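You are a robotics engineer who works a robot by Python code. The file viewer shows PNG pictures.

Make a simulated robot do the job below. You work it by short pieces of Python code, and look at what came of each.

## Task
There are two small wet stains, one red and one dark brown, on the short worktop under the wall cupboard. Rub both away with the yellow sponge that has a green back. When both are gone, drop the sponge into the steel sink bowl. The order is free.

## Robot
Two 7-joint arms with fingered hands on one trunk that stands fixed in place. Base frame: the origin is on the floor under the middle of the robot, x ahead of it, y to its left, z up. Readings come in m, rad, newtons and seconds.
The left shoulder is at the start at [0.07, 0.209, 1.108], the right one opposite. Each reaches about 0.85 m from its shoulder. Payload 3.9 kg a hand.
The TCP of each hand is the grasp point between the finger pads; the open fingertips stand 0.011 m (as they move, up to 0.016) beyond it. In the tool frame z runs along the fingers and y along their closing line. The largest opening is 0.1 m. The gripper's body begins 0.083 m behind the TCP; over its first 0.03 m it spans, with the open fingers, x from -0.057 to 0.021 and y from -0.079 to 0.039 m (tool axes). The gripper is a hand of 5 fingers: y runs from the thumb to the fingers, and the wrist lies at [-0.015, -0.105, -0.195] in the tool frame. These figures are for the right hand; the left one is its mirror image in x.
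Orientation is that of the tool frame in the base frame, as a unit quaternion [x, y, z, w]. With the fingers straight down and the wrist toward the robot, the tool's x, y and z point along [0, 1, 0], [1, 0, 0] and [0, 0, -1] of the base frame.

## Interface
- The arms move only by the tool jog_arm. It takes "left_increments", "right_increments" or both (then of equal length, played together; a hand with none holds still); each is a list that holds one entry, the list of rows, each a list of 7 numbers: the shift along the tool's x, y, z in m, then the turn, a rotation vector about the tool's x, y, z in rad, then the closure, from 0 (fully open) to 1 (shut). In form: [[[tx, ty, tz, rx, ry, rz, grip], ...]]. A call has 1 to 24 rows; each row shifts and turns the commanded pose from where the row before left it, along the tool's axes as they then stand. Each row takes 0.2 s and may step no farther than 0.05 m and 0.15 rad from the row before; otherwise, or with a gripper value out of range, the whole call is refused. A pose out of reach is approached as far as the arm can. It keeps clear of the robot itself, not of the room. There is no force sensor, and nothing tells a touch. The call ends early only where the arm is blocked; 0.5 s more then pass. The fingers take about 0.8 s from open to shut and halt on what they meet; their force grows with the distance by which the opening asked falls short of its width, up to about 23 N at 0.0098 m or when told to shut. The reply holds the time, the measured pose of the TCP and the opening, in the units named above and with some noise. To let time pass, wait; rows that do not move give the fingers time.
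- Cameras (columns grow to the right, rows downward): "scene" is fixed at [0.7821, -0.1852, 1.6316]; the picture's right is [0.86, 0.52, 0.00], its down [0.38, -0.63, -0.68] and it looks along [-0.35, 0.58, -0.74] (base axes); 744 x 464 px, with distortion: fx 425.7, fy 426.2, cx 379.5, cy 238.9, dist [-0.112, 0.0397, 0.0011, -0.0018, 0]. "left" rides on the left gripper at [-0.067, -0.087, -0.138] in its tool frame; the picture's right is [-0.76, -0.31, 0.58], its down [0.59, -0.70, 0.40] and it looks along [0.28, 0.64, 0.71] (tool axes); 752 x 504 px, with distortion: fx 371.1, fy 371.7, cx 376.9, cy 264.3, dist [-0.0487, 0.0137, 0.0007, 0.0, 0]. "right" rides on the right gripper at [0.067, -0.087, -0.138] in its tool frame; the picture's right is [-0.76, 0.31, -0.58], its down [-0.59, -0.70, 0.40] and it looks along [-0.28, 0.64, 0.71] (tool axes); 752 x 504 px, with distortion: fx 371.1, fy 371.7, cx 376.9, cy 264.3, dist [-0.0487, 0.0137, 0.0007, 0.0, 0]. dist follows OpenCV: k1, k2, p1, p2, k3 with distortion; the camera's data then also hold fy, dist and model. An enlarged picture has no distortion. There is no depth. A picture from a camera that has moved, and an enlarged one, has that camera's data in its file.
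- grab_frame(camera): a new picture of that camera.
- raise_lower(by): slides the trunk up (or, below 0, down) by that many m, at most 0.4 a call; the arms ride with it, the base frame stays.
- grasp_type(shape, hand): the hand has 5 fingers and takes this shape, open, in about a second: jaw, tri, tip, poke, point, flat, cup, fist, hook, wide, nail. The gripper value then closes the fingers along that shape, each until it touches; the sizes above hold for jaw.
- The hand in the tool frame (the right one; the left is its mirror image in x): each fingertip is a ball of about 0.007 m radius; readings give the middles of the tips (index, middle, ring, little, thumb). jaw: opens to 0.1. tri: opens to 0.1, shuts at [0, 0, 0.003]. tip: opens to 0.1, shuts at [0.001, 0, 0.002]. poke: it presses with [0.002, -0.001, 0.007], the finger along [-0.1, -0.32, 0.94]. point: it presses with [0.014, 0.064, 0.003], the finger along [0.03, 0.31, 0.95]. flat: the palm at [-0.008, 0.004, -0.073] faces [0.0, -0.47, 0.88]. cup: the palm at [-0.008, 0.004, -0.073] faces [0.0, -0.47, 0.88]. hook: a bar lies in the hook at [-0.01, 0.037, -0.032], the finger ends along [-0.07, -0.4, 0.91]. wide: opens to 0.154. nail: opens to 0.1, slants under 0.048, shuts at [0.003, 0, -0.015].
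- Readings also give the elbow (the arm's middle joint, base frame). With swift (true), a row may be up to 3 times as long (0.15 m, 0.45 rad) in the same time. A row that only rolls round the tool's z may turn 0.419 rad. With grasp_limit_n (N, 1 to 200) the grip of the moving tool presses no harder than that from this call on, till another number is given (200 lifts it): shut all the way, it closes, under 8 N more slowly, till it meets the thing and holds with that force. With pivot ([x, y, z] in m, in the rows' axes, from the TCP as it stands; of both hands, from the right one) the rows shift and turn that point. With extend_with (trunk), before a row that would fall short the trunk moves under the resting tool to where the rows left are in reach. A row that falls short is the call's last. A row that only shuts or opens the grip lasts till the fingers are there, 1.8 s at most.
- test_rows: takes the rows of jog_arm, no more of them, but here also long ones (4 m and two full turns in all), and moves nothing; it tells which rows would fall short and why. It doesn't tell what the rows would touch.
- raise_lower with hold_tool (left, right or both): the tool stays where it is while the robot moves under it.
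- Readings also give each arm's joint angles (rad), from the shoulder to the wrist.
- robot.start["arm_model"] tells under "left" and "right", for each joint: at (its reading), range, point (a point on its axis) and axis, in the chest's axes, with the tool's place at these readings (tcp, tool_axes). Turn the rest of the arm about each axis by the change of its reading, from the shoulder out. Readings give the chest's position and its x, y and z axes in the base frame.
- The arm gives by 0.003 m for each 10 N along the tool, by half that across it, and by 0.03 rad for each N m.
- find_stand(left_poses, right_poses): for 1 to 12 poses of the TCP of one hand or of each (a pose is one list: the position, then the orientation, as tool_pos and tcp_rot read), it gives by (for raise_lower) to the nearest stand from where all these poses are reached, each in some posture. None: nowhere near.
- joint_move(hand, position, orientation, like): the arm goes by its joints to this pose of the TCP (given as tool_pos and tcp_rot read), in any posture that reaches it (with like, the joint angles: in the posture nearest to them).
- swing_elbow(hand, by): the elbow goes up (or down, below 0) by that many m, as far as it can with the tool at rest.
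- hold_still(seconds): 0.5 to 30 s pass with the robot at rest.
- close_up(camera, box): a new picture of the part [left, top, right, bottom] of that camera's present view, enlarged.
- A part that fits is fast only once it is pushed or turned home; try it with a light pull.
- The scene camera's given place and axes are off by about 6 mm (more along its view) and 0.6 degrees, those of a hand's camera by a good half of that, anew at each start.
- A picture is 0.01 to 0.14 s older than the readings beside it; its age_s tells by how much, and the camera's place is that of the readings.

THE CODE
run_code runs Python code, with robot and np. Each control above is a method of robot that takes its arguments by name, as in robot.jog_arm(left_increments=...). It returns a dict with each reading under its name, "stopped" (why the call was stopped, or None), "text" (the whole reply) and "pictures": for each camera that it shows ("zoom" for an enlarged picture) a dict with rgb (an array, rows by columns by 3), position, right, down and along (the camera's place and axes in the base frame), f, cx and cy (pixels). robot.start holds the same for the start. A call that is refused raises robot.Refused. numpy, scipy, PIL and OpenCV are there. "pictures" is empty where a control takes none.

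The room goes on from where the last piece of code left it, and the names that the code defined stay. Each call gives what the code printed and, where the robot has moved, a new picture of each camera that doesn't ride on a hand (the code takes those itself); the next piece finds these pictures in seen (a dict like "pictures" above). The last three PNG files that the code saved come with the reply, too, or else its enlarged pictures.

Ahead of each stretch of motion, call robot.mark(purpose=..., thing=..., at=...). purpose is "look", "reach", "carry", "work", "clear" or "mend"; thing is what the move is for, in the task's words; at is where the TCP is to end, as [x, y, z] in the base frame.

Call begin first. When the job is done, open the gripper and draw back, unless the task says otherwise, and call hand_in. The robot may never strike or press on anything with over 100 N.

Request:
begin()

```text
The code runs in /workdir/runs/start0.
time_s: 0.0
left_tool_pos: [0.3899, 0.4059, 1.1894]
left_tcp_rot: [0.537, 0.843, 0.0, 0.0]
left_width: 0.1
left_shape: jaw
left_fingertips: [[-0.0056, 0.0546, 0.0005], [0.0109, 0.0572, 0.004], [0.0276, 0.0582, 0.0001], [0.0426, 0.0533, -0.0213], [0.0001, -0.0578, 0.0038]]
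left_joint angles: [2.759, 1.55, 1.278, 2.004, -0.674, -2.524, 1.752]
left_elbow: [0.0896, 0.4974, 1.1378]
right_tool_pos: [0.4992, -0.0004, 1.1251]
right_tcp_rot: [0.538, 0.843, 0.0, 0.0]
right_width: 0.1001
right_shape: jaw
right_fingertips: [[0.0055, 0.0546, 0.0003], [-0.0112, 0.0572, 0.0041], [-0.0282, 0.0568, 0.0004], [-0.0432, 0.0533, -0.0204], [-0.0002, -0.0575, 0.0031]]
right_joint angles: [2.644, 0.518, 0.995, 1.836, 1.744, 1.105, -2.733]
right_elbow: [0.2082, -0.3318, 1.3292]
trunk travel left (down, up): [-0.75, 0.09]
chest position: [-0.0008, 0.0, 1.1088]
chest axes: [[1.0, 0.0, 0.0], [0.0, 1.0, 0.0], [0.0, 0.0, 1.0]]
at 0 s; pictures: scene
```

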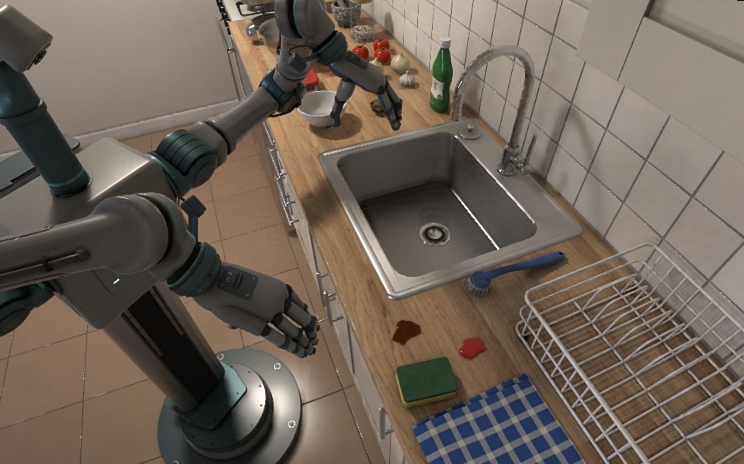

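```python
import numpy as np, json
from PIL import Image
print(robot.start.keys())
print(robot.start['arm_model'])
p=robot.start['pictures']['scene']
print({k:v for k,v in p.items() if k!='rgb'})
z=robot.close_up(camera='scene',box=[360,280,560,440])
Z0=z['pictures']['zoom']
print({k:v for k,v in Z0.items() if k!='rgb'}, Z0['rgb'].shape)
Image.fromarray(Z0['rgb']).save('z0.png')
L0=robot.grab_frame(camera='left')['pictures']['left']
R0=robot.grab_frame(camera='right')['pictures']['right']
Image.fromarray(L0['rgb']).save('l0.png');Image.fromarray(R0['rgb']).save('r0.png')
print({k:v for k,v in R0.items() if k!='rgb'})
```

```text
dict_keys(['stopped', 'text', 'time_s', 'left_tool_pos', 'left_tcp_rot', 'left_width', 'left_shape', 'left_fingertips', 'left_joint angles', 'left_elbow', 'right_tool_pos', 'right_tcp_rot', 'right_width', 'right_shape', 'right_fingertips', 'right_joint angles', 'right_elbow', 'trunk travel left (down, up)', 'chest position', 'chest axes', 'pictures', 'arm_model'])
{'left': {'at': [2.75919, 1.5495, 1.27706, 2.00451, -0.67387, -2.52444, 1.75301], 'range': [[-1.15192, 2.96706], [-0.40143, 2.56563], [-2.56563, 2.56563], [0.03491, 2.51327], [-2.86234, 2.86234], [-2.86234, 2.86234], [-3.00197, 3.00197]], 'point': [[0.07, 0.1395, 0.0], [0.07, 0.2087, 0.0], [0.0707, 0.2951, 0.0017], [0.0908, 0.4962, 0.0288], [0.1597, 0.4756, 0.1145], [0.289, 0.3751, 0.2747], [0.319, 0.389, 0.2307]], 'axis': [[0.0, -1.0, 0.0], [-0.9277, 0.0, 0.3732], [-0.0079, -0.9998, -0.0197], [0.78, 0.0062, -0.6257], [-0.5645, 0.4386, -0.6993], [-0.9561, -0.2704, -0.1131], [-0.546, -0.2532, 0.7986]], 'slides': [False, False, False, False, False, False, False], 'tcp': [0.3908, 0.4058, 0.0797], 'tool_axes': [[-0.4207, 0.9072, 0.0001], [0.9072, 0.4207, 0.0001], [0.0, 0.0001, -1.0]]}, 'right':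 {'at': [2.644, 0.51906, 0.99484, 1.83696, 1.74289, 1.10462, -2.73249], 'range': [[-1.15192, 2.96706], [-0.40143, 2.56563], [-2.56563, 2.56563], [0.03491, 2.51327], [-2.86234, 2.86234], [-2.86234, 2.86234], [-3.00197, 3.00197]], 'point': [[0.07, -0.1395, 0.0], [0.07, -0.2088, 0.0], [0.1058, -0.2516, 0.066], [0.2095, -0.3301, 0.223], [0.2853, -0.2488, 0.235], [0.41, -0.058, 0.2124], [0.44, -0.044, 0.1685]], 'axis': [[0.0, -1.0, 0.0], [0.8787, 0.0, -0.4773], [0.4144, -0.496, 0.763], [-0.608, 0.4729, 0.6377], [0.5443, 0.8331, -0.0988], [-0.311, 0.7317, -0.6066], [0.5459, 0.2535, -0.7986]], 'slides': [False, False, False, False, False, False, False], 'tcp': [0.4991, 0.0, 0.0174], 'tool_axes': [[-0.421, 0.9071, 0.0002], [0.9071, 0.421, 0.0], [0.0, 0.0002, -1.0]]}}
{'position': array([ 0.7821, -0.1852,  1.6316]), 'right': array([0.8565, 0.5161, 0.    ]), 'down': array([ 0.3797, -0.6302, -0.6773]), 'along': array([-0.3495,  0.5801, -0.7357]), 'f': 425.7, 'cx': 379.5, 'cy': 238.9, 'fy': 426.2, 'dist': array([-0.112 ,  0.0397,  0.0011, -0.0018,  0.    ]), 'model': 'radial', 'age_s': 0.041}
{'position': array([ 0.7821, -0.1852,  1.6316]), 'right': array([0.8565, 0.5161, 0.    ]), 'down': array([ 0.3797, -0.6302, -0.6773]), 'along': array([-0.3495,  0.5801, -0.7357]), 'f': 1167.5, 'cx': 140.3, 'cy': -112.7, 'age_s': 0.041} (462, 744, 3)
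{'position': array([0.3933, 0.0245, 1.2652]), 'right': array([ 0.5973, -0.5574,  0.5768]), 'down': array([-0.3891, -0.8302, -0.3994]), 'along': array([ 0.7013,  0.0141, -0.7126]), 'f': 371.1, 'cx': 376.9, 'cy': 264.3, 'fy': 371.7, 'dist': array([-0.0487,  0.0137,  0.0007,  0.    ,  0.    ]), 'model': 'radial', 'age_s': 0.031}
at 0 s; pictures: z0.png, l0.png, r0.png
```

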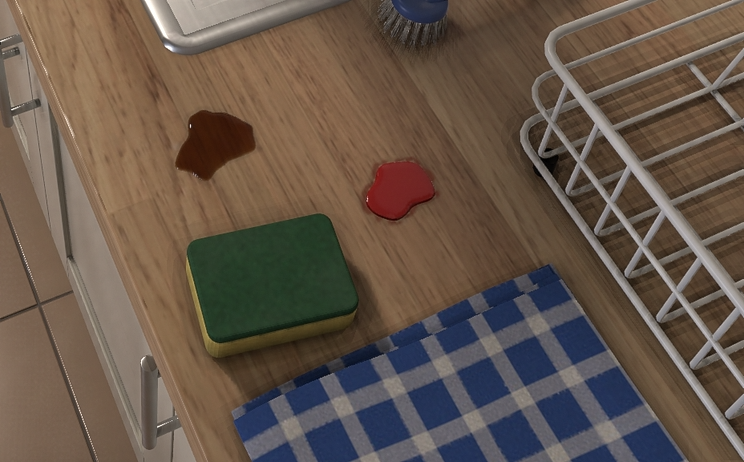

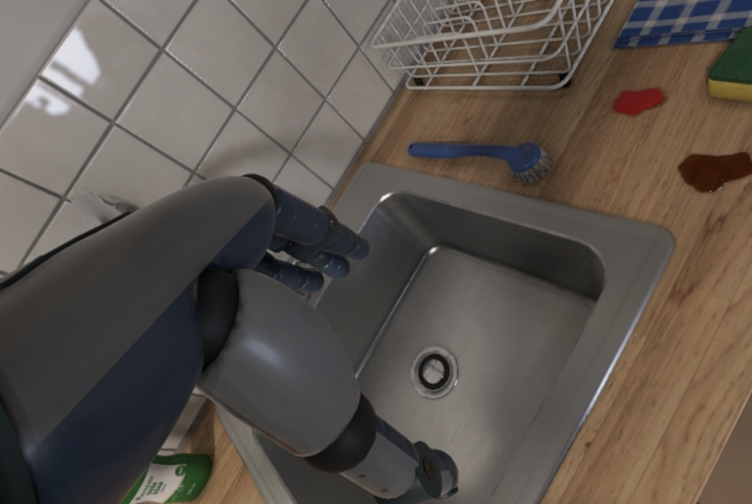

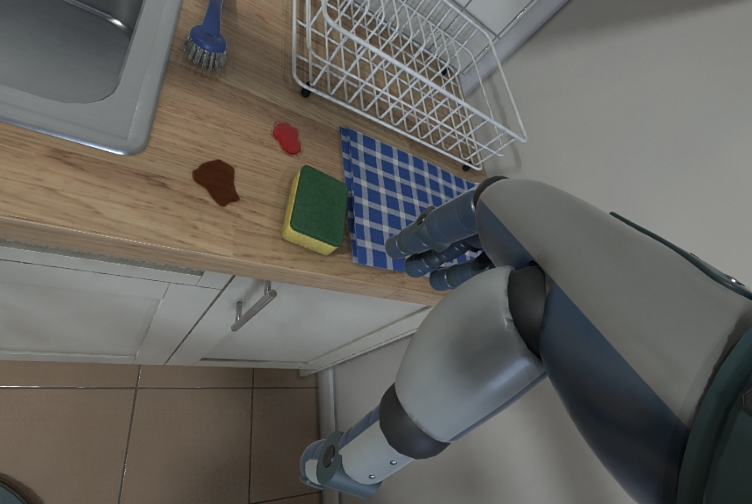

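```python
import cv2
def ray(P,u,v):
    K=np.array([[P['f'],0,P['cx']],[0,P.get('fy',P['f']),P['cy']],[0,0,1.]])
    d=P.get('dist',None)
    if d is None: d=np.zeros(5)
    xy=cv2.undistortPointsIter(np.array([[[u,v]]],float),K,np.array(d,float),None,None,(3,100,1e-9))[0,0]
    r=np.array(P['right'])*xy[0]+np.array(P['down'])*xy[1]+np.array(P['along'])
    return np.array(P['position'],float),r/np.linalg.norm(r)
def onz(P,u,v,z):
    o,r=ray(P,u,v); return o+r*(z-o[2])/r[2]
def tri(*obs):
    A=np.zeros((3,3));b=np.zeros(3);rs=[]
    for P,u,v in obs:
        o,r=ray(P,u,v);M=np.eye(3)-np.outer(r,r);A+=M;b+=M@o;rs.append((o,M))
    x=np.linalg.solve(A,b)
    return x,[float(np.linalg.norm(M@(x-o))) for o,M in rs]
def proj(P,X):
    X=np.atleast_2d(X)-np.array(P['position'])
    c=np.stack([X@np.array(P['right']),X@np.array(P['down']),X@np.array(P['along'])],1)
    K=np.array([[P['f'],0,P['cx']],[0,P.get('fy',P['f']),P['cy']],[0,0,1.]])
    d=P.get('dist',None)
    if d is None: d=np.zeros(5)
    return cv2.projectPoints(c,np.zeros(3),np.zeros(3),K,np.array(d,float))[0][:,0]
RZ=robot.close_up(camera='right',box=[170,110,390,270])['pictures']['zoom']
LZ=robot.close_up(camera='left',box=[572,20,752,210])['pictures']['zoom']
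Image.fromarray(RZ['rgb']).save('rz.png');Image.fromarray(LZ['rgb']).save('lz.png')
print(RZ['rgb'].shape,LZ['rgb'].shape)
S0=robot.start['pictures']['scene']
print(tri((S0,406,331),(R0,217,181),(L0,712,170)))
print(tri((S0,472,347),(R0,287,138),(L0,639,101)))
```

```text
(503, 752, 3) (503, 752, 3)
(array([0.60650293, 0.20244686, 0.91194517]), [0.0016495912854989343, 0.0019610977998167525, 0.002725539853646271])
(array([0.73000809, 0.23487912, 0.91305463]), [0.002035250369533052, 0.0028954121661815494, 0.0037552546449097727])
at 0 s; pictures: rz.png, lz.png
```

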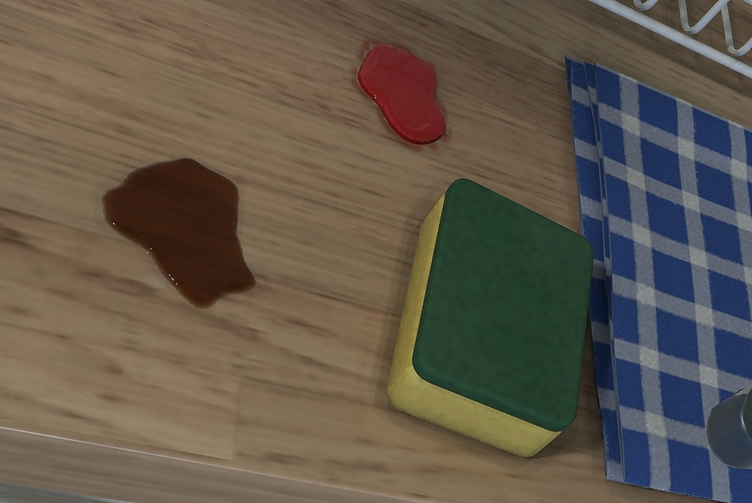

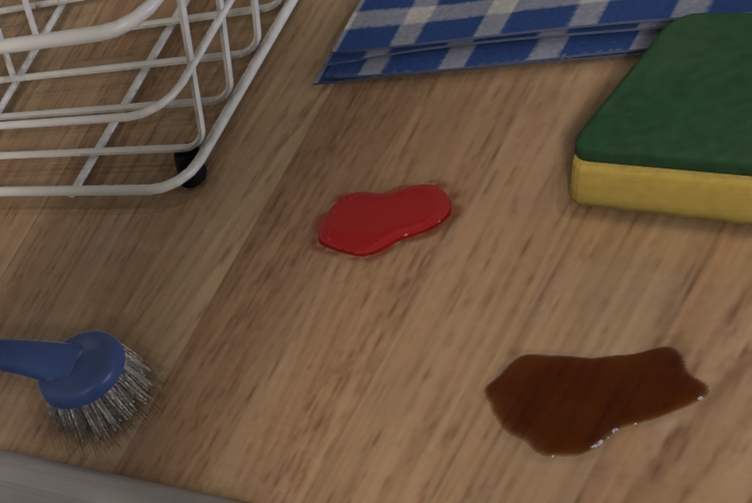

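```python
def ortho(P,z,x0,x1,y0,y1,res=0.001,grid=0.05):
    xs=np.arange(x1,x0,-res);ys=np.arange(y1,y0,-res)
    X,Y=np.meshgrid(xs,ys,indexing='ij')
    pts=np.stack([X.ravel(),Y.ravel(),np.full(X.size,z)],1)
    uv=proj(P,pts).reshape(X.shape+(2,)).astype(np.float32)
    im=cv2.remap(np.ascontiguousarray(P['rgb']),uv[...,0],uv[...,1],cv2.INTER_LINEAR)
    if grid:
        for x in np.arange(np.ceil(x0/grid)*grid,x1,grid):
            r=int(round((x1-x)/res));cv2.line(im,(0,r),(12,r),(255,255,0),1);cv2.putText(im,'%.2f'%x,(13,r+4),0,0.35,(255,255,0))
            for y in np.arange(np.ceil(y0/grid)*grid,y1,grid):
                c=int(round((y1-y)/res));cv2.circle(im,(c,r),1,(0,255,255),-1)
        for y in np.arange(np.ceil(y0/grid)*grid,y1,grid):
            c=int(round((y1-y)/res));cv2.putText(im,'%.2f'%y,(c-12,10),0,0.35,(255,255,0))
    return im
Image.fromarray(ortho(S0,0.912,0.3,1.1,-0.15,0.85,0.001)).save('o1.png')
Image.fromarray(ortho(R0,0.912,0.3,1.1,-0.15,0.85,0.001)).save('o2.png')
# feature points
print('towel corner',tri((Z0,551,265),(RZ,566,56),(LZ,316,83)))
print('brown tips',tri((Z0,205,110),(RZ,104,197),(LZ,553,456)), tri((Z0,255,145),(RZ,190,158),(LZ,486,390)))
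print('towel near', tri((Z0,232,411),(RZ,607,479)))
for a,b in [((325,213),(456,178)),((357,306),(594,245)),((212,342),(566,432)),((187,243),(412,373))]:
    print(tri((Z0,*a),(RZ,*b)))
print(tri((Z0,325,213),(RZ,456,178),(LZ,576,153)))
print('bottom',tri((Z0,215,358),(RZ,531,457)))
```

```text
towel corner (array([0.83722322, 0.23705942, 0.91240934]), [0.0021754599948839923, 0.003968636381023735, 0.0026153885785507765])
brown tips (array([0.58694536, 0.21910793, 0.9117282 ]), [0.004638940932667781, 0.002719824719856564, 0.006538432092789826]) (array([0.62923219, 0.22570104, 0.90240215]), [0.0058164879704841865, 0.008232178982803547, 0.004065092891148014])
towel near (array([0.70506234, 0.04937293, 0.91375689]), [0.0011731867448318382, 0.0011731867448317855])
(array([0.70152057, 0.17871303, 0.94244116]), [0.0015345577510433987, 0.001534557751043492])
(array([0.74405531, 0.13289381, 0.94426246]), [0.0019239777531253196, 0.0019239777531252892])
(array([0.67898652, 0.07051061, 0.93840382]), [0.0015568778525563759, 0.0015568778525562844])
(array([0.63522516, 0.11601982, 0.93814364]), [0.000314999046368328, 0.0003149990463682565])
(array([0.69971517, 0.17765479, 0.94147346]), [0.0017105512822725205, 0.0033708331597171646, 0.004177629652182243])
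bottom (array([0.6810443 , 0.07272721, 0.91034027]), [0.0011701622584526336, 0.001170162258452667])
at 0 s; pictures: o1.png, o2.png
```

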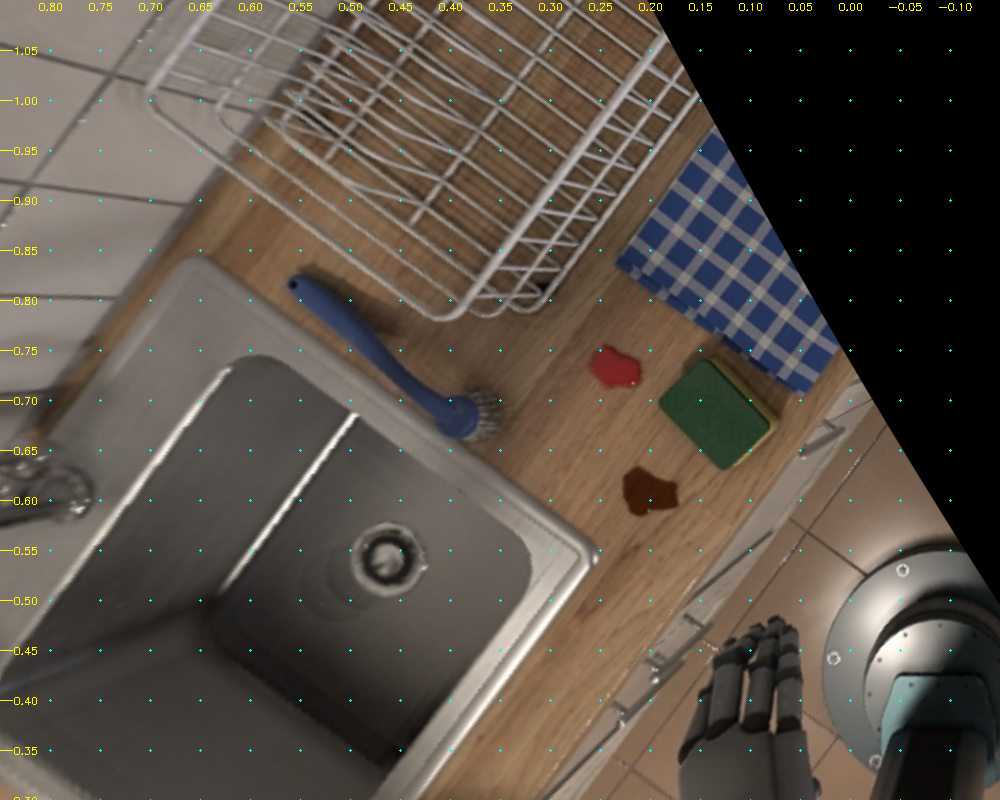

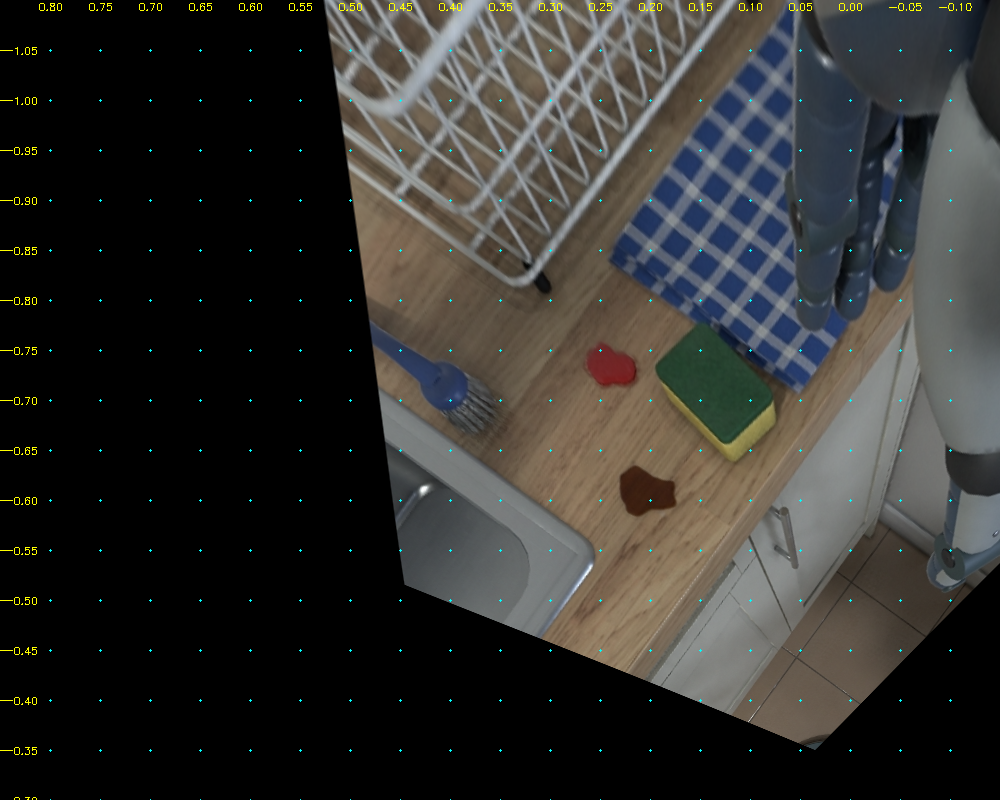

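```python
a=ortho(Z0,0.941,0.61,0.77,0.04,0.21,0.00025,0.02);b=ortho(RZ,0.941,0.61,0.77,0.04,0.21,0.00025,0.02)
Image.fromarray(np.hstack([a,b])).save('o1.png')
Z1=robot.close_up(camera='scene',box=[440,220,680,400])['pictures']['zoom']
R1=robot.close_up(camera='right',box=[160,0,420,174])['pictures']['zoom']
Image.fromarray(Z1['rgb']).save('z1.png');Image.fromarray(R1['rgb']).save('r1.png')
def rect(P,z):
    im=ortho(P,z,0.61,0.77,0.04,0.21,0.00025,0).astype(int)
    m=((im[...,1]>im[...,0]+12)&(im[...,1]>im[...,2]+5)).astype(np.uint8)
    n,lab,st,c=cv2.connectedComponentsWithStats(m);k=1+np.argmax(st[1:,4])
    r,c=np.nonzero(lab==k);pts=np.stack([0.77-r*0.00025,0.21-c*0.00025],1).astype(np.float32)
    return cv2.minAreaRect(pts*1000)
for z in (0.938,0.941,0.944): print(z,rect(Z0,z),rect(RZ,z))
```

```text
0.938 ((689.9138793945312, 124.15228271484375), (94.47288513183594, 65.263916015625), 43.83085632324219) ((693.7656860351562, 127.27043151855469), (100.61741638183594, 67.11060333251953), 43.96589279174805)
0.941 ((690.2642822265625, 122.83326721191406), (94.05970764160156, 65.12870788574219), 43.793949127197266) ((691.0252685546875, 126.34623718261719), (99.68321990966797, 66.54338073730469), 44.070960998535156)
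0.944 ((690.662841796875, 121.48603820800781), (93.63368225097656, 64.78267669677734), 43.79395294189453) ((688.2777709960938, 125.41313171386719), (98.91577911376953, 65.90681457519531), 44.01788330078125)
at 0 s; pictures: o1.png, z1.png, r1.png
```

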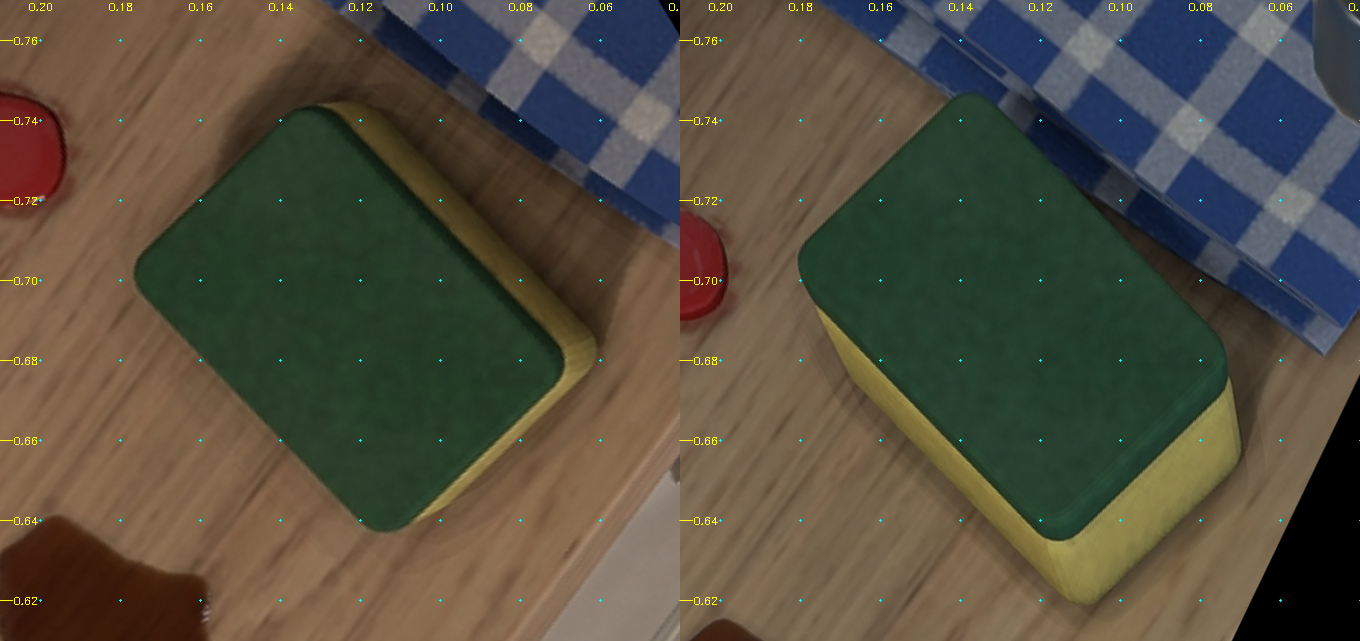

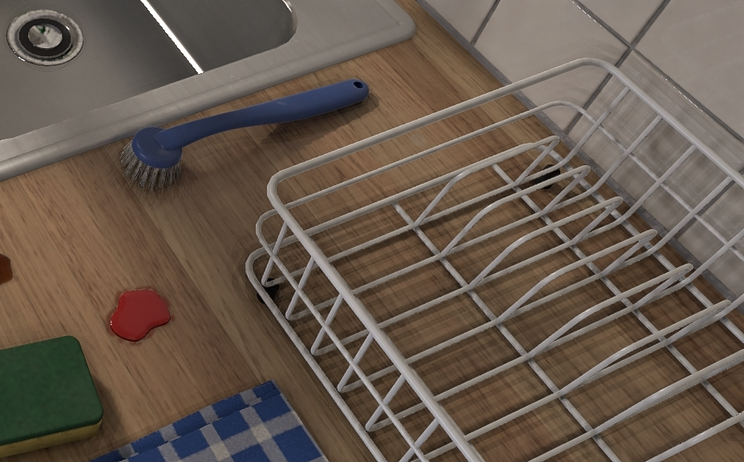

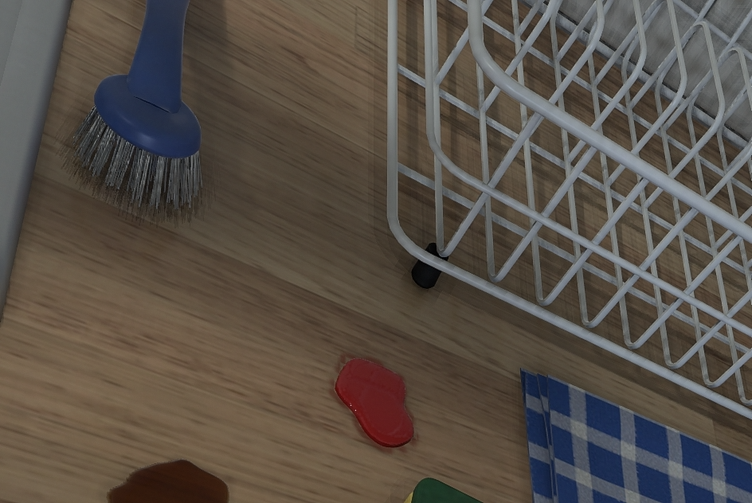

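```python
from scipy.spatial.transform import Rotation as Rot
print('rack top corner',tri((Z1,271,192),(R1,485,65)))
print('rack low corner',tri((Z1,250,270),(R1,400,236)))
print('brush head',tri((Z1,155,142),(R1,148,112)))
print('drain',tri((S0,434,234),(L0,435,371)))
for uv in [(336,162),(451,130),(540,232),(405,278),(388,296),(319,155)]: print(uv,onz(S0,*uv,0.918))
def Ryaw(deg):
    a=np.radians(deg);y=np.array([np.cos(a),np.sin(a),0]);z=np.array([0,0,-1.]);x=np.cross(y,z)
    return Rot.from_matrix(np.stack([x,y,z],1))
def rows(p0,R0_,way):
    out=[];p=np.array(p0,float);R=R0_
    for (q,Q,g) in way:
        t=R.inv().apply(np.array(q)-p);r=(R.inv()*Q).as_rotvec()
        out.append([*map(float,t),*map(float,r),float(g)]);p=np.array(q,float);R=Q
    return out
st=robot.start
pL=np.array(st['left_tool_pos']);RL=Rot.from_quat(st['left_tcp_rot'])
Rg=Ryaw(-46)
SP=np.array([0.6907,0.1248,0])
xg=Rg.apply([1,0,0])
G=SP-0.006*xg+[0,0,0.935]
print(G,Rg.as_quat())
way=[(G+[0,0,0.09],Rg,0),(G,Rg,0),([0.606,0.202,0.935],Rg,0),([0.75,0.25,0.935],Rg,0),([0.62,0.25,1.02],Rg,0),([0.52,0.46,1.0],Rg,0)]
r=robot.test_rows(left_increments=[rows(pL,RL,way)]);print(r['text'])
```

```text
rack top corner (array([0.783681  , 0.30728051, 1.03145921]), [0.004872280053283423, 0.004872280053283439])
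rack low corner (array([0.79329424, 0.30978445, 0.93038259]), [0.0052640044527165085, 0.005264004452716488])
brush head (array([0.68555314, 0.37185761, 0.94446826]), [0.0007941831291282344, 0.0007941831291282149])
drain (array([0.48070007, 0.61162954, 0.73750057]), [0.005231841697641164, 0.00523184169764093])
(336, 162) [0.19265814 0.56166219 0.918     ]
(451, 130) [0.39763342 0.87251995 0.918     ]
(540, 232) [0.75545561 0.59169626 0.918     ]
(405, 278) [0.54668436 0.3095307  0.918     ]
(388, 296) [0.5391814  0.25151758 0.918     ]
(319, 155) [0.13289377 0.56373495 0.918     ]
[0.68638396 0.12063205 0.935     ] [0.92718385 0.37460659 0.         0.        ]
left hand would fall short: row 4 (row 4: the arm is stretched; short by 0.004 m and 0.0 rad; another posture of the arm reaches the last pose; with extend_with the robot looks for a place from which the rows are in reach)
left fingertips at the last pose, as now bent (base frame): [[0.555, 0.416, 0.999], [0.568, 0.426, 0.995], [0.581, 0.437, 0.999], [0.589, 0.45, 1.02], [0.481, 0.501, 0.996]]
at 0 s; pictures: scene
```

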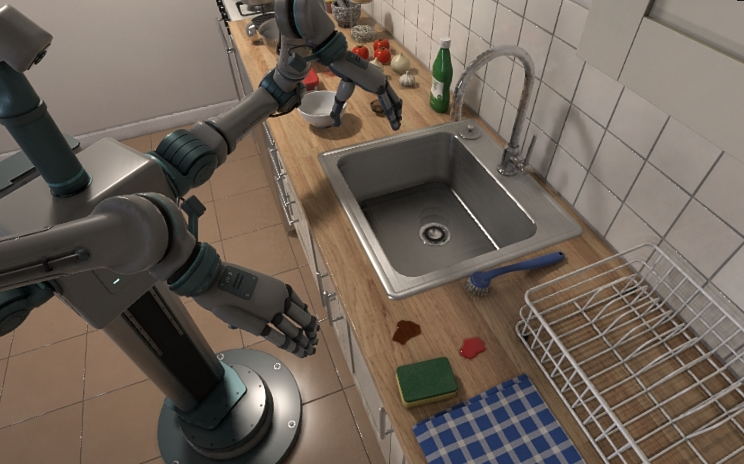

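```python
from scipy.spatial.transform import Slerp
cmd={'p':np.array([0.39,0.4058,1.189]),'R':Ryaw(24.9),'g':0.0}
def ease(t): return 0.35*t+0.65*(t*t*(3-2*t))
def bez(ctrl,t):
    c=[np.array(x,float) for x in ctrl]
    while len(c)>1: c=[(1-t)*a+t*b for a,b in zip(c[:-1],c[1:])]
    return c[0]
def curve(ctrl,Ra,Rb,ga,gb,n,e=ease):
    ts=np.linspace(0,1,400);P=np.array([bez(ctrl,t) for t in ts])
    s=np.r_[0,np.cumsum(np.linalg.norm(np.diff(P,axis=0),axis=1))];s/=s[-1]
    sl=Slerp([0,1],Rot.concatenate([Ra,Rb]));out=[]
    for i in range(1,n+1):
        f=min(1,e(i/n));out.append((bez(ctrl,np.interp(f,s,ts)),sl(f),ga+(gb-ga)*f))
    return out
def chk(way):
    rr=np.array(rows(cmd['p'],cmd['R'],way))
    print('n',len(rr),'max step',np.linalg.norm(rr[:,:3],axis=1).max().round(4),'max turn',np.linalg.norm(rr[:,3:6],axis=1).max().round(3))
    t=robot.test_rows(left_increments=[rr.tolist()])['text'];print(t);return t
def go(way,**kw):
    rr=rows(cmd['p'],cmd['R'],way)
    r=robot.jog_arm(left_increments=[rr],**kw)
    cmd['p']=np.array(way[-1][0],float);cmd['R']=way[-1][1];cmd['g']=way[-1][2]
    Rm=Rot.from_quat(r['left_tcp_rot'])
    print('t',r['time_s'],'stopped',r['stopped'],'pos',r['left_tool_pos'],'err',(np.array(r['left_tool_pos'])-cmd['p']).round(4),'roterr',(cmd['R'].inv()*Rm).as_rotvec().round(3),'w',r['left_width'],'elbow',r['left_elbow'])
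    print(' tips',r['left_fingertips'],'joints',r['left_joint angles'],'chest',r['chest position'])
    return r
G=SP-0.008*xg+[0,0,0.935]
H=G+[0,0,0.06]
way=curve([cmd['p'],[0.56,0.27,1.15],H+[-0.01,0.01,0.07],H],cmd['R'],Rg,0,0.1,14)
t=chk(way)
if 'fall short' not in t or 'no row' in t.lower():
    robot.mark(purpose='reach',thing='yellow sponge with a green back',at=G.round(4).tolist())
    r=go(way)
    L1=robot.grab_frame(camera='left')['pictures']['left'];Image.fromarray(L1['rgb']).save('l1.png')
```

```text
n 14 max step 0.0442 max turn 0.117
every row is in reach
left fingertips at the last pose, as now bent (base frame): [[0.72, 0.075, 0.994], [0.733, 0.086, 0.99], [0.746, 0.097, 0.994], [0.754, 0.11, 1.015], [0.645, 0.161, 0.991]]
t 3.3 stopped None pos [0.6846, 0.1188, 0.9946] err [-0.0003 -0.0004 -0.0004] roterr [0.003 0.003 0.002] w 0.0899 elbow [0.3189, 0.3449, 1.1628]
 tips [[-0.0056, 0.0504, 0.0006], [0.0112, 0.0517, 0.0042], [0.0269, 0.0524, -0.0004], [0.0429, 0.05, -0.0188], [-0.0004, -0.0528, 0.0026]] joints [1.798, 0.606, 1.436, 1.141, -0.88, -1.206, 0.009] chest [-0.0003, -0.0002, 1.1061]
at 3 s; pictures: scene, l1.png
```

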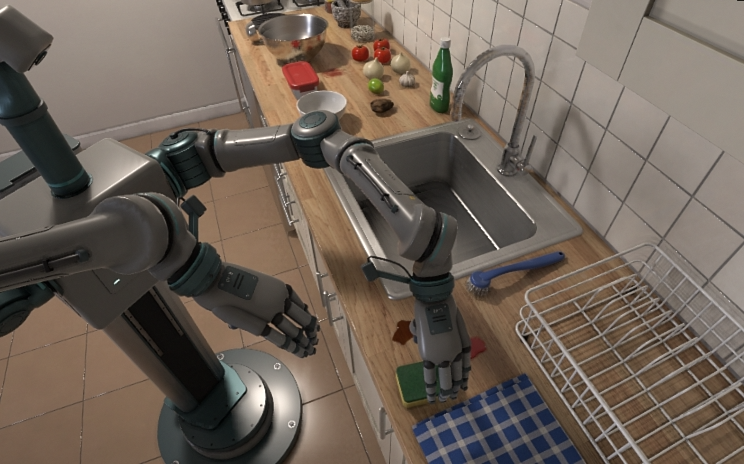

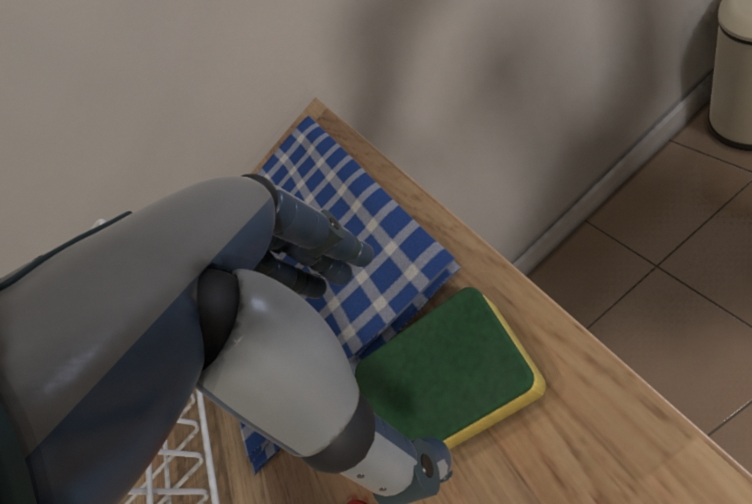

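```python
a=ortho(L1,0.941,0.61,0.77,0.04,0.21,0.00025,0.02)
Image.fromarray(a).save('o1.png')
for z in (0.938,0.941,0.944): print(z,rect(L1,z))
R2=robot.close_up(camera='right',box=[220,80,440,270])['pictures']['zoom'];Image.fromarray(R2['rgb']).save('r2.png')
Z2=robot.close_up(camera='scene',box=[270,20,430,120])['pictures']['zoom'];Image.fromarray(Z2['rgb']).save('z2.png')
print('towel near',tri((Z0,232,411),(RZ,607,479),(L1,459,268)),tri((RZ,607,479),(L1,459,268)))
print('towel far',tri((Z0,551,265),(RZ,566,56),(L1,255,473)),tri((LZ,316,83),(L1,255,473)))
```

```text
0.938 ((686.142333984375, 124.7714614868164), (96.25004577636719, 67.50212860107422), 44.59651565551758)
0.941 ((684.4022216796875, 124.8735580444336), (94.59532928466797, 66.62285614013672), 44.703128814697266)
0.944 ((682.7737426757812, 124.98706817626953), (93.18347930908203, 65.56353759765625), 44.72050857543945)
towel near (array([0.70392491, 0.04945602, 0.91232762]), [0.001055042811085767, 0.002448546341101711, 0.002645908364014909]) (array([0.69893776, 0.05088224, 0.91891551]), [0.0017882821451253603, 0.001788282145125463])
towel far (array([0.83855143, 0.24009725, 0.90937932]), [0.002935309482860242, 0.003946206825783056, 0.0027654260423427136]) (array([0.82655646, 0.23675377, 0.91746625]), [0.000855798273389814, 0.0008557982733897254])
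at 3 s; pictures: o1.png, r2.png, z2.png
```

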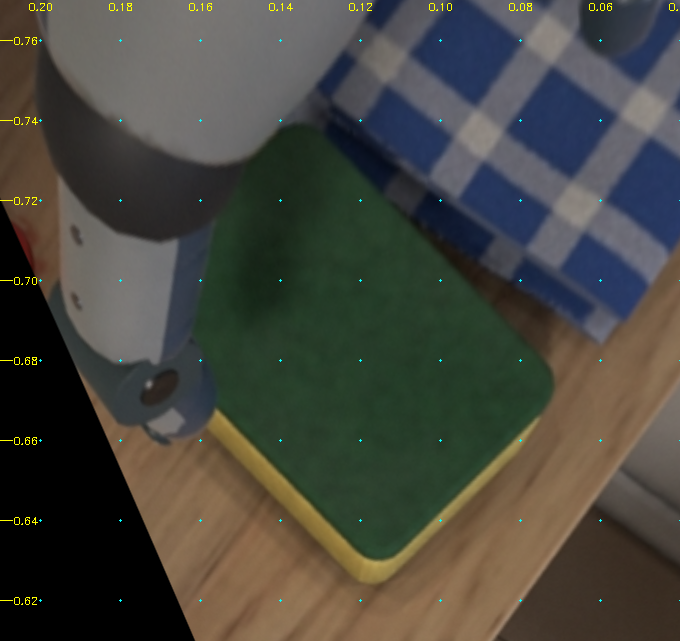

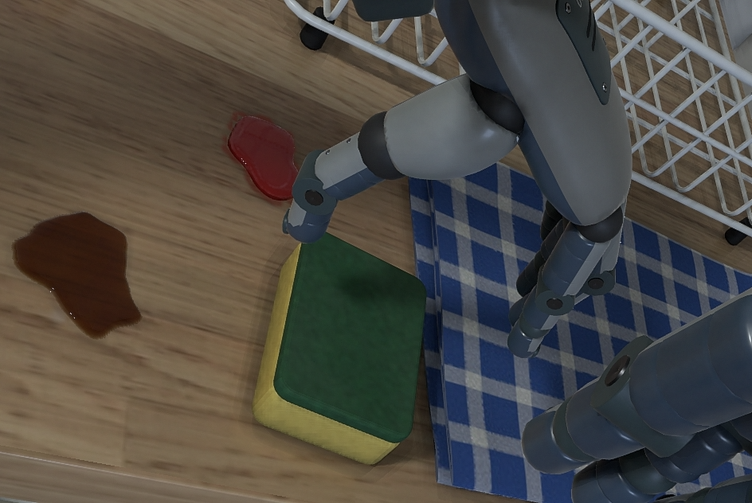

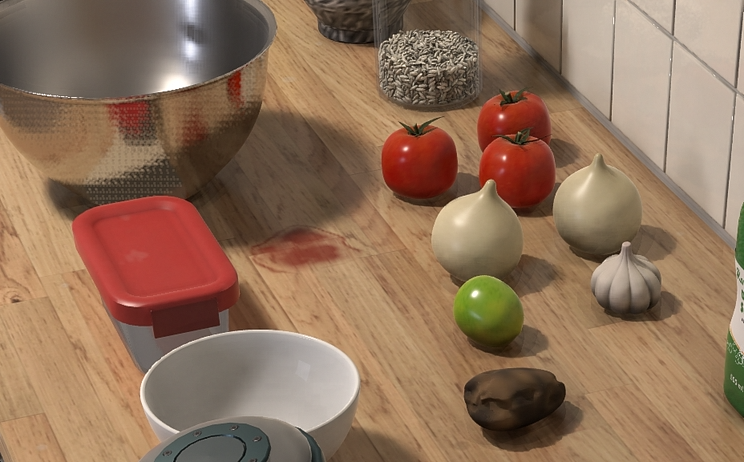

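```python
def tipsw(r):
    return np.array(r['left_tool_pos'])+Rot.from_quat(r['left_tcp_rot']).apply(np.array(r['left_fingertips']))
def draw(P,pts,name,rad=0.007,crop=None):
    im=np.ascontiguousarray(P['rgb']).copy()
    for X,uv in zip(pts,proj(P,pts)):
        d=(X-P['position'])@P['along']
        cv2.circle(im,(int(round(uv[0])),int(round(uv[1]))),int(round(P['f']*rad/d)),(255,255,0),1)
    Image.fromarray(im).save(name)
T=tipsw(r);print(T)
Z3=robot.close_up(camera='scene',box=[380,330,500,420])['pictures']['zoom']
L2=robot.close_up(camera='left',box=[250,200,600,504])['pictures']['zoom']
draw(Z3,T,'a.png');draw(R2,T,'b.png');draw(L2,T,'c.png')
```

```text
[[0.71551301 0.07860453 0.99383203]
 [0.72852087 0.08933301 0.99028447]
 [0.74031714 0.09969455 0.99493492]
 [0.75017504 0.11243629 1.01339542]
 [0.64770069 0.15657861 0.99215502]]
at 3 s; pictures: a.png, b.png, c.png
```

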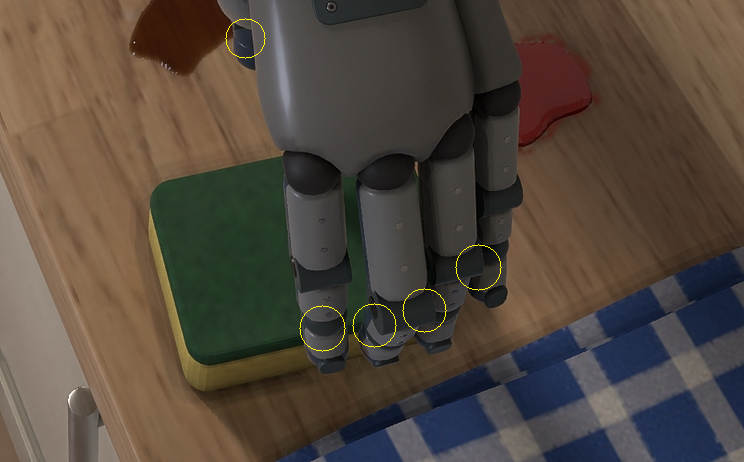

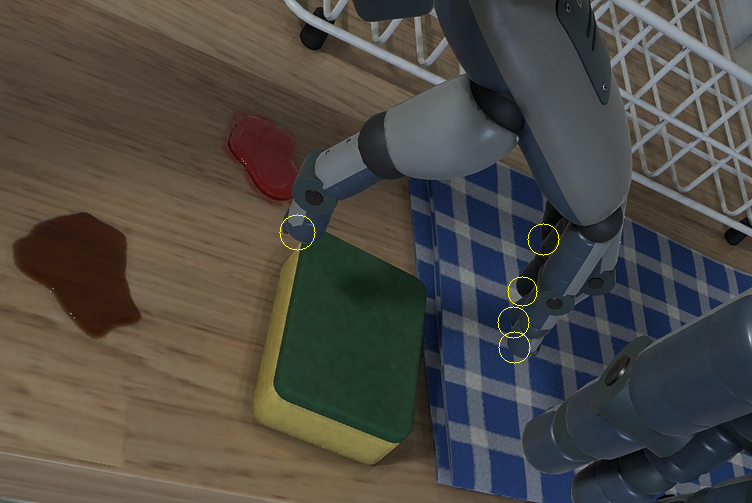

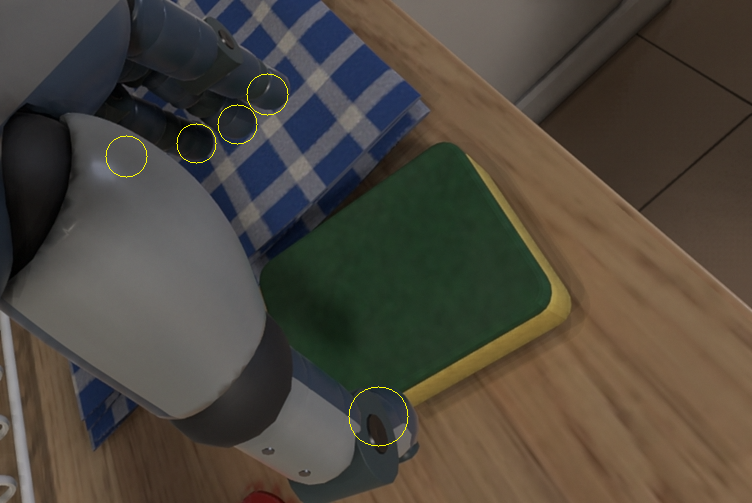

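```python
SP=np.array([0.6862,0.1248,0]);Rg=Ryaw(-45.5);xg=Rg.apply([1,0,0])
G=SP-0.008*xg+[0,0,0.936]
way=curve([cmd['p'],G+[0,0,0.03],G],cmd['R'],Rg,0.1,0.1,4)+[(G,Rg,1.0)]
robot.mark(purpose='reach',thing='yellow sponge with a green back',at=G.round(4).tolist())
r=go(way,grasp_limit_n=20)
L3=robot.grab_frame(camera='left')['pictures']['left'];Image.fromarray(L3['rgb']).save('l1.png')
R3=robot.close_up(camera='right',box=[250,140,400,270])['pictures']['zoom'];Image.fromarray(R3['rgb']).save('r2.png')
Z3=robot.close_up(camera='scene',box=[380,340,500,420])['pictures']['zoom'];Image.fromarray(Z3['rgb']).save('z2.png')
```

```text
t 6.0 stopped None pos [0.6814, 0.1193, 0.9362] err [0.0009 0.0001 0.0002] roterr [0.003 0.003 0.003] w 0.0537 elbow [0.3166, 0.3578, 1.1366]
 tips [[-0.0066, 0.0298, 0.0046], [0.0107, 0.0321, 0.0038], [0.0274, 0.0339, 0.0001], [0.0431, 0.0389, -0.0141], [0.0003, -0.0382, 0.0024]] joints [1.698, 0.642, 1.424, 1.211, -0.986, -1.075, -0.01] chest [0.0005, 0.0003, 1.1102]
at 8 s; pictures: scene, l1.png, r2.png, z2.png
```

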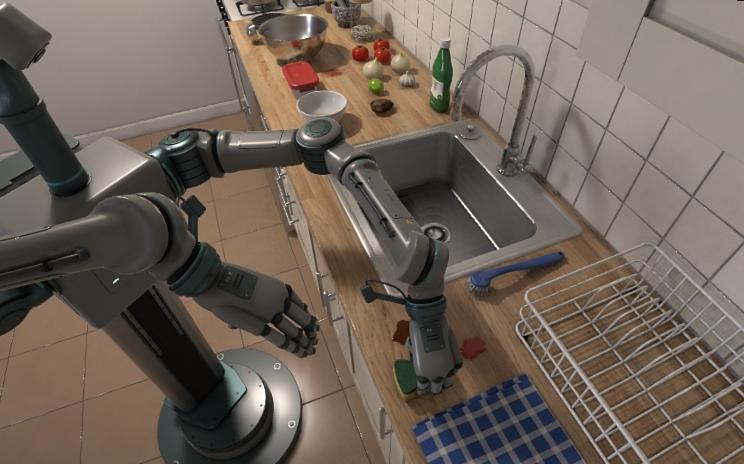

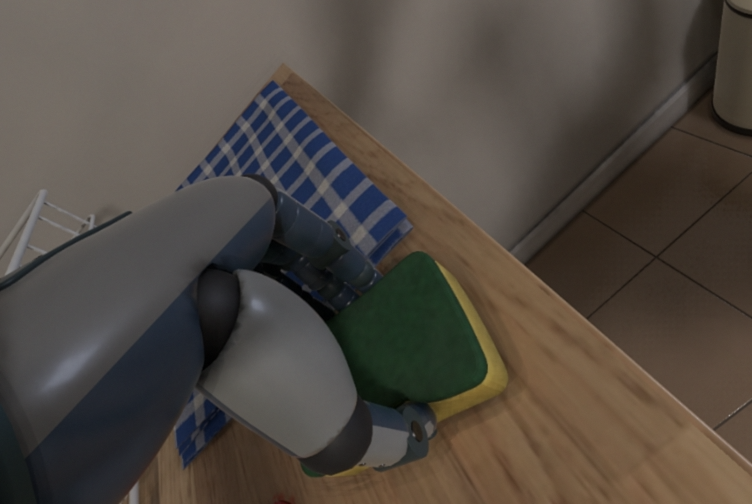

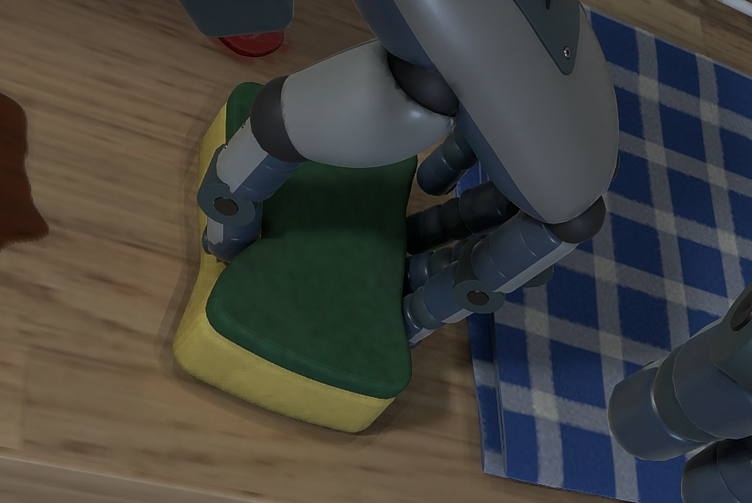

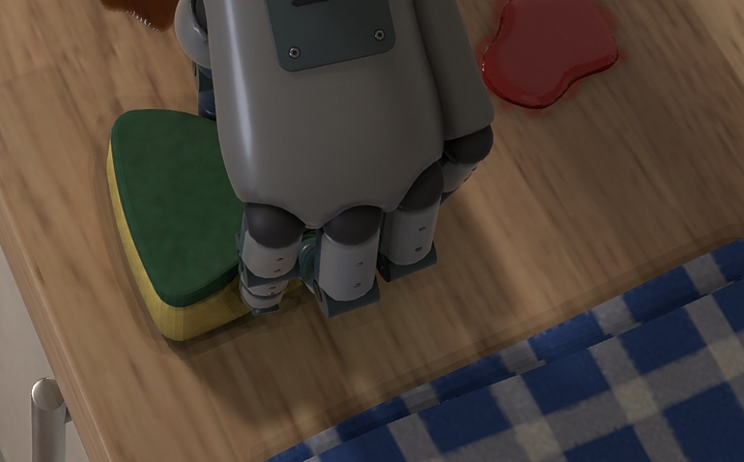

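```python
U=np.array([0.818,-0.575,0]);V=np.array([0.575,0.818,0]);ZZ=np.array([0,0,1.])
def stain_pts(P,kind,z=0.912):
    x0,x1,y0,y1=(0.56,0.66,0.15,0.26) if kind=='b' else (0.69,0.78,0.19,0.29)
    im=ortho(P,z,x0,x1,y0,y1,0.0005,0).astype(float)
    m=(im[...,1]<0.55*im[...,0])&(im[...,0]>25)
    n,lab,st,c=cv2.connectedComponentsWithStats(m.astype(np.uint8));k=1+np.argmax(st[1:,4])
    rr,cc=np.nonzero(lab==k);p=np.stack([x1-rr*0.0005,y1-cc*0.0005,0*rr],1)
    return p
for k in 'br':
    for nm,P in (('scene',Z0),('right',RZ),('left',LZ)):
        p=stain_pts(P,k);print(k,nm,p.mean(0).round(4),'u',(p@U).min().round(3),(p@U).max().round(3),'v',(p@V).min().round(3),(p@V).max().round(3))
BR=np.array([0.604,0.203,0]);RD=np.array([0.729,0.235,0])
Rw=Ryaw(-35)
off=-0.008*V+0.003*U     # TCP relative to the sponge's middle
zp=0.931
S=BR+off-0.03*V+zp*ZZ
way=curve([cmd['p'],cmd['p']+[0,0,0.035],S+[0,0,0.04],S],cmd['R'],Rw,1,1,7)
t=chk(way)
robot.mark(purpose='carry',thing='yellow sponge with a green back, to the dark brown stain',at=S.round(4).tolist())
r=go(way)
def looks(rb,sb):
    L=robot.grab_frame(camera='left')['pictures']['left'];Image.fromarray(L['rgb']).save('l1.png')
    R=robot.close_up(camera='right',box=rb)['pictures']['zoom'];Image.fromarray(R['rgb']).save('r2.png')
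    Z=robot.close_up(camera='scene',box=sb)['pictures']['zoom'];Image.fromarray(Z['rgb']).save('z2.png')
    return L,R,Z
L4,R4,Z4=looks([150,110,350,260],[350,290,520,400])
```

```text
b scene [0.6086 0.2019 0.    ] u 0.356 0.405 v 0.484 0.544
b right [0.6081 0.205  0.    ] u 0.356 0.403 v 0.487 0.546
b left [0.604  0.1996 0.    ] u 0.354 0.403 v 0.479 0.54
r scene [0.7331 0.2349 0.    ] u 0.443 0.483 v 0.585 0.639
r right [0.734  0.2391 0.    ] u 0.442 0.482 v 0.591 0.643
r left [0.7288 0.234  0.    ] u 0.441 0.481 v 0.582 0.637
n 7 max step 0.0252 max turn 0.035
every row is in reach
left fingertips at the last pose, as now bent (base frame): [[0.595, 0.156, 0.926], [0.6, 0.175, 0.924], [0.608, 0.189, 0.929], [0.613, 0.203, 0.942], [0.551, 0.192, 0.927]]
t 9.8 stopped None pos [0.5862, 0.1682, 0.9406] err [ 0.0016 -0.002   0.0096] roterr [-0.016  0.005  0.001] w 0.0 elbow [0.2359, 0.4425, 1.1501]
 tips [[-0.0077, -0.0014, 0.0001], [0.0121, -0.0022, 0.003], [0.0272, 0.0, 0.0013], [0.0422, 0.002, -0.0129], [-0.0063, -0.0157, 0.0022]] joints [1.873, 1.044, 1.272, 1.792, -1.262, -0.99, 0.412] chest [-0.0015, -0.002, 1.1083]
at 10 s; pictures: scene, l1.png, r2.png, z2.png
```

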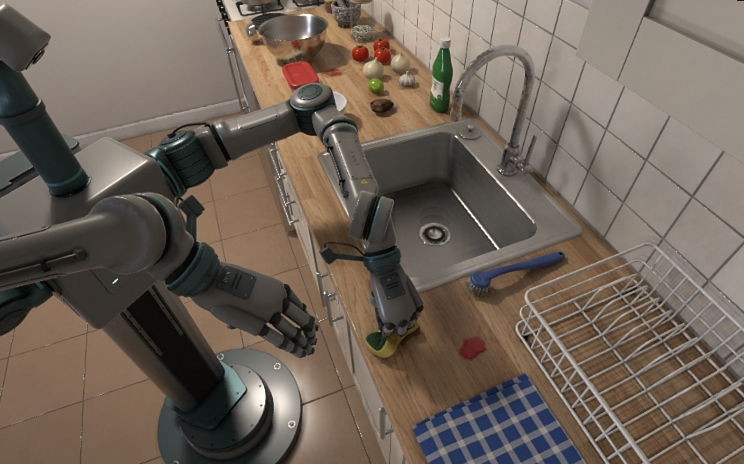

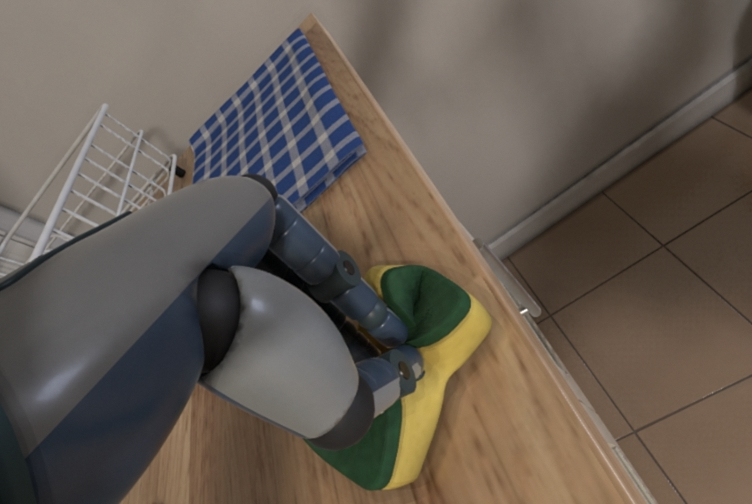

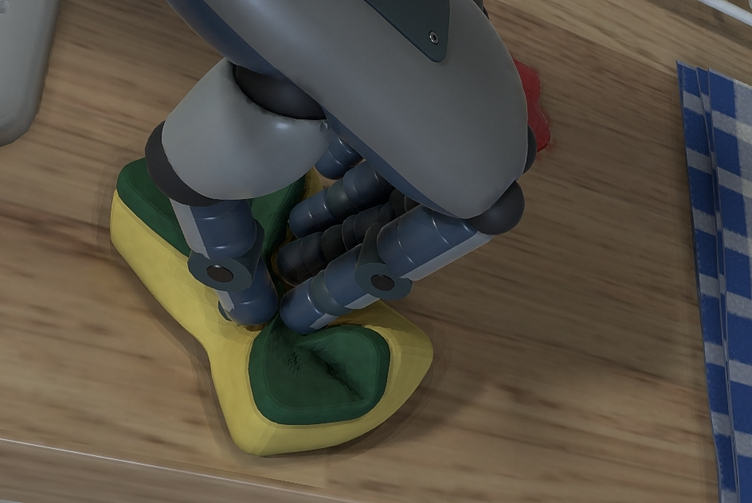

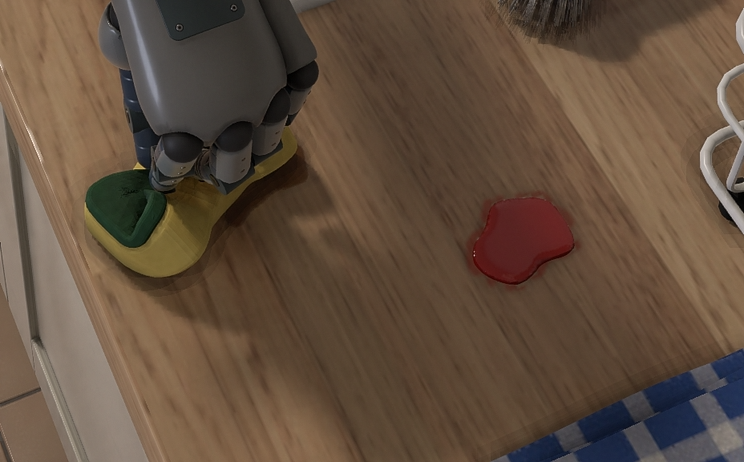

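```python
r4=r
L5=robot.close_up(camera='left',box=[270,230,560,504])['pictures']['zoom'];Image.fromarray(L5['rgb']).save('l1.png')
Z5=robot.close_up(camera='scene',box=[355,305,445,370])['pictures']['zoom'];Image.fromarray(Z5['rgb']).save('z2.png')
a=ortho(Z5,0.915,0.50,0.68,0.09,0.27,0.0004,0.02);b=ortho(R4,0.915,0.50,0.68,0.09,0.27,0.0004,0.02);c=ortho(L4,0.915,0.50,0.68,0.09,0.27,0.0004,0.02)
Image.fromarray(np.hstack([a,b,c])).save('o1.png')
print(r['text'])
```

```text
time_s: 9.8
left_tool_pos: [0.5862, 0.1682, 0.9406]
left_tcp_rot: [0.887, 0.461, 0.006, 0.006]
left_width: 0.0
left_shape: jaw
left_fingertips: [[-0.0077, -0.0014, 0.0001], [0.0121, -0.0022, 0.003], [0.0272, 0.0, 0.0013], [0.0422, 0.002, -0.0129], [-0.0063, -0.0157, 0.0022]]
left_joint angles: [1.873, 1.044, 1.272, 1.792, -1.262, -0.99, 0.412]
left_elbow: [0.2359, 0.4425, 1.1501]
right_tool_pos: [0.498, -0.0003, 1.1265]
right_tcp_rot: [0.538, 0.843, 0.001, 0.0]
right_width: 0.1001
right_shape: jaw
right_fingertips: [[0.0055, 0.0546, 0.0003], [-0.0112, 0.0572, 0.0041], [-0.0282, 0.0568, 0.0004], [-0.0432, 0.0533, -0.0204], [-0.0002, -0.0575, 0.0031]]
right_joint angles: [2.642, 0.518, 0.995, 1.84, 1.742, 1.103, -2.73]
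right_elbow: [0.2116, -0.3307, 1.3318]
left joints allow a turn about the tool's z of: [3.84, -1.745]
trunk travel left (down, up): [-0.75, 0.09]
chest position: [-0.0015, -0.002, 1.1083]
chest axes: [[1.0, -0.0001, 0.0013], [0.0001, 1.0, 0.0009], [-0.0013, -0.0009, 1.0]]
at 10 s; pictures: l1.png, z2.png, o1.png
```

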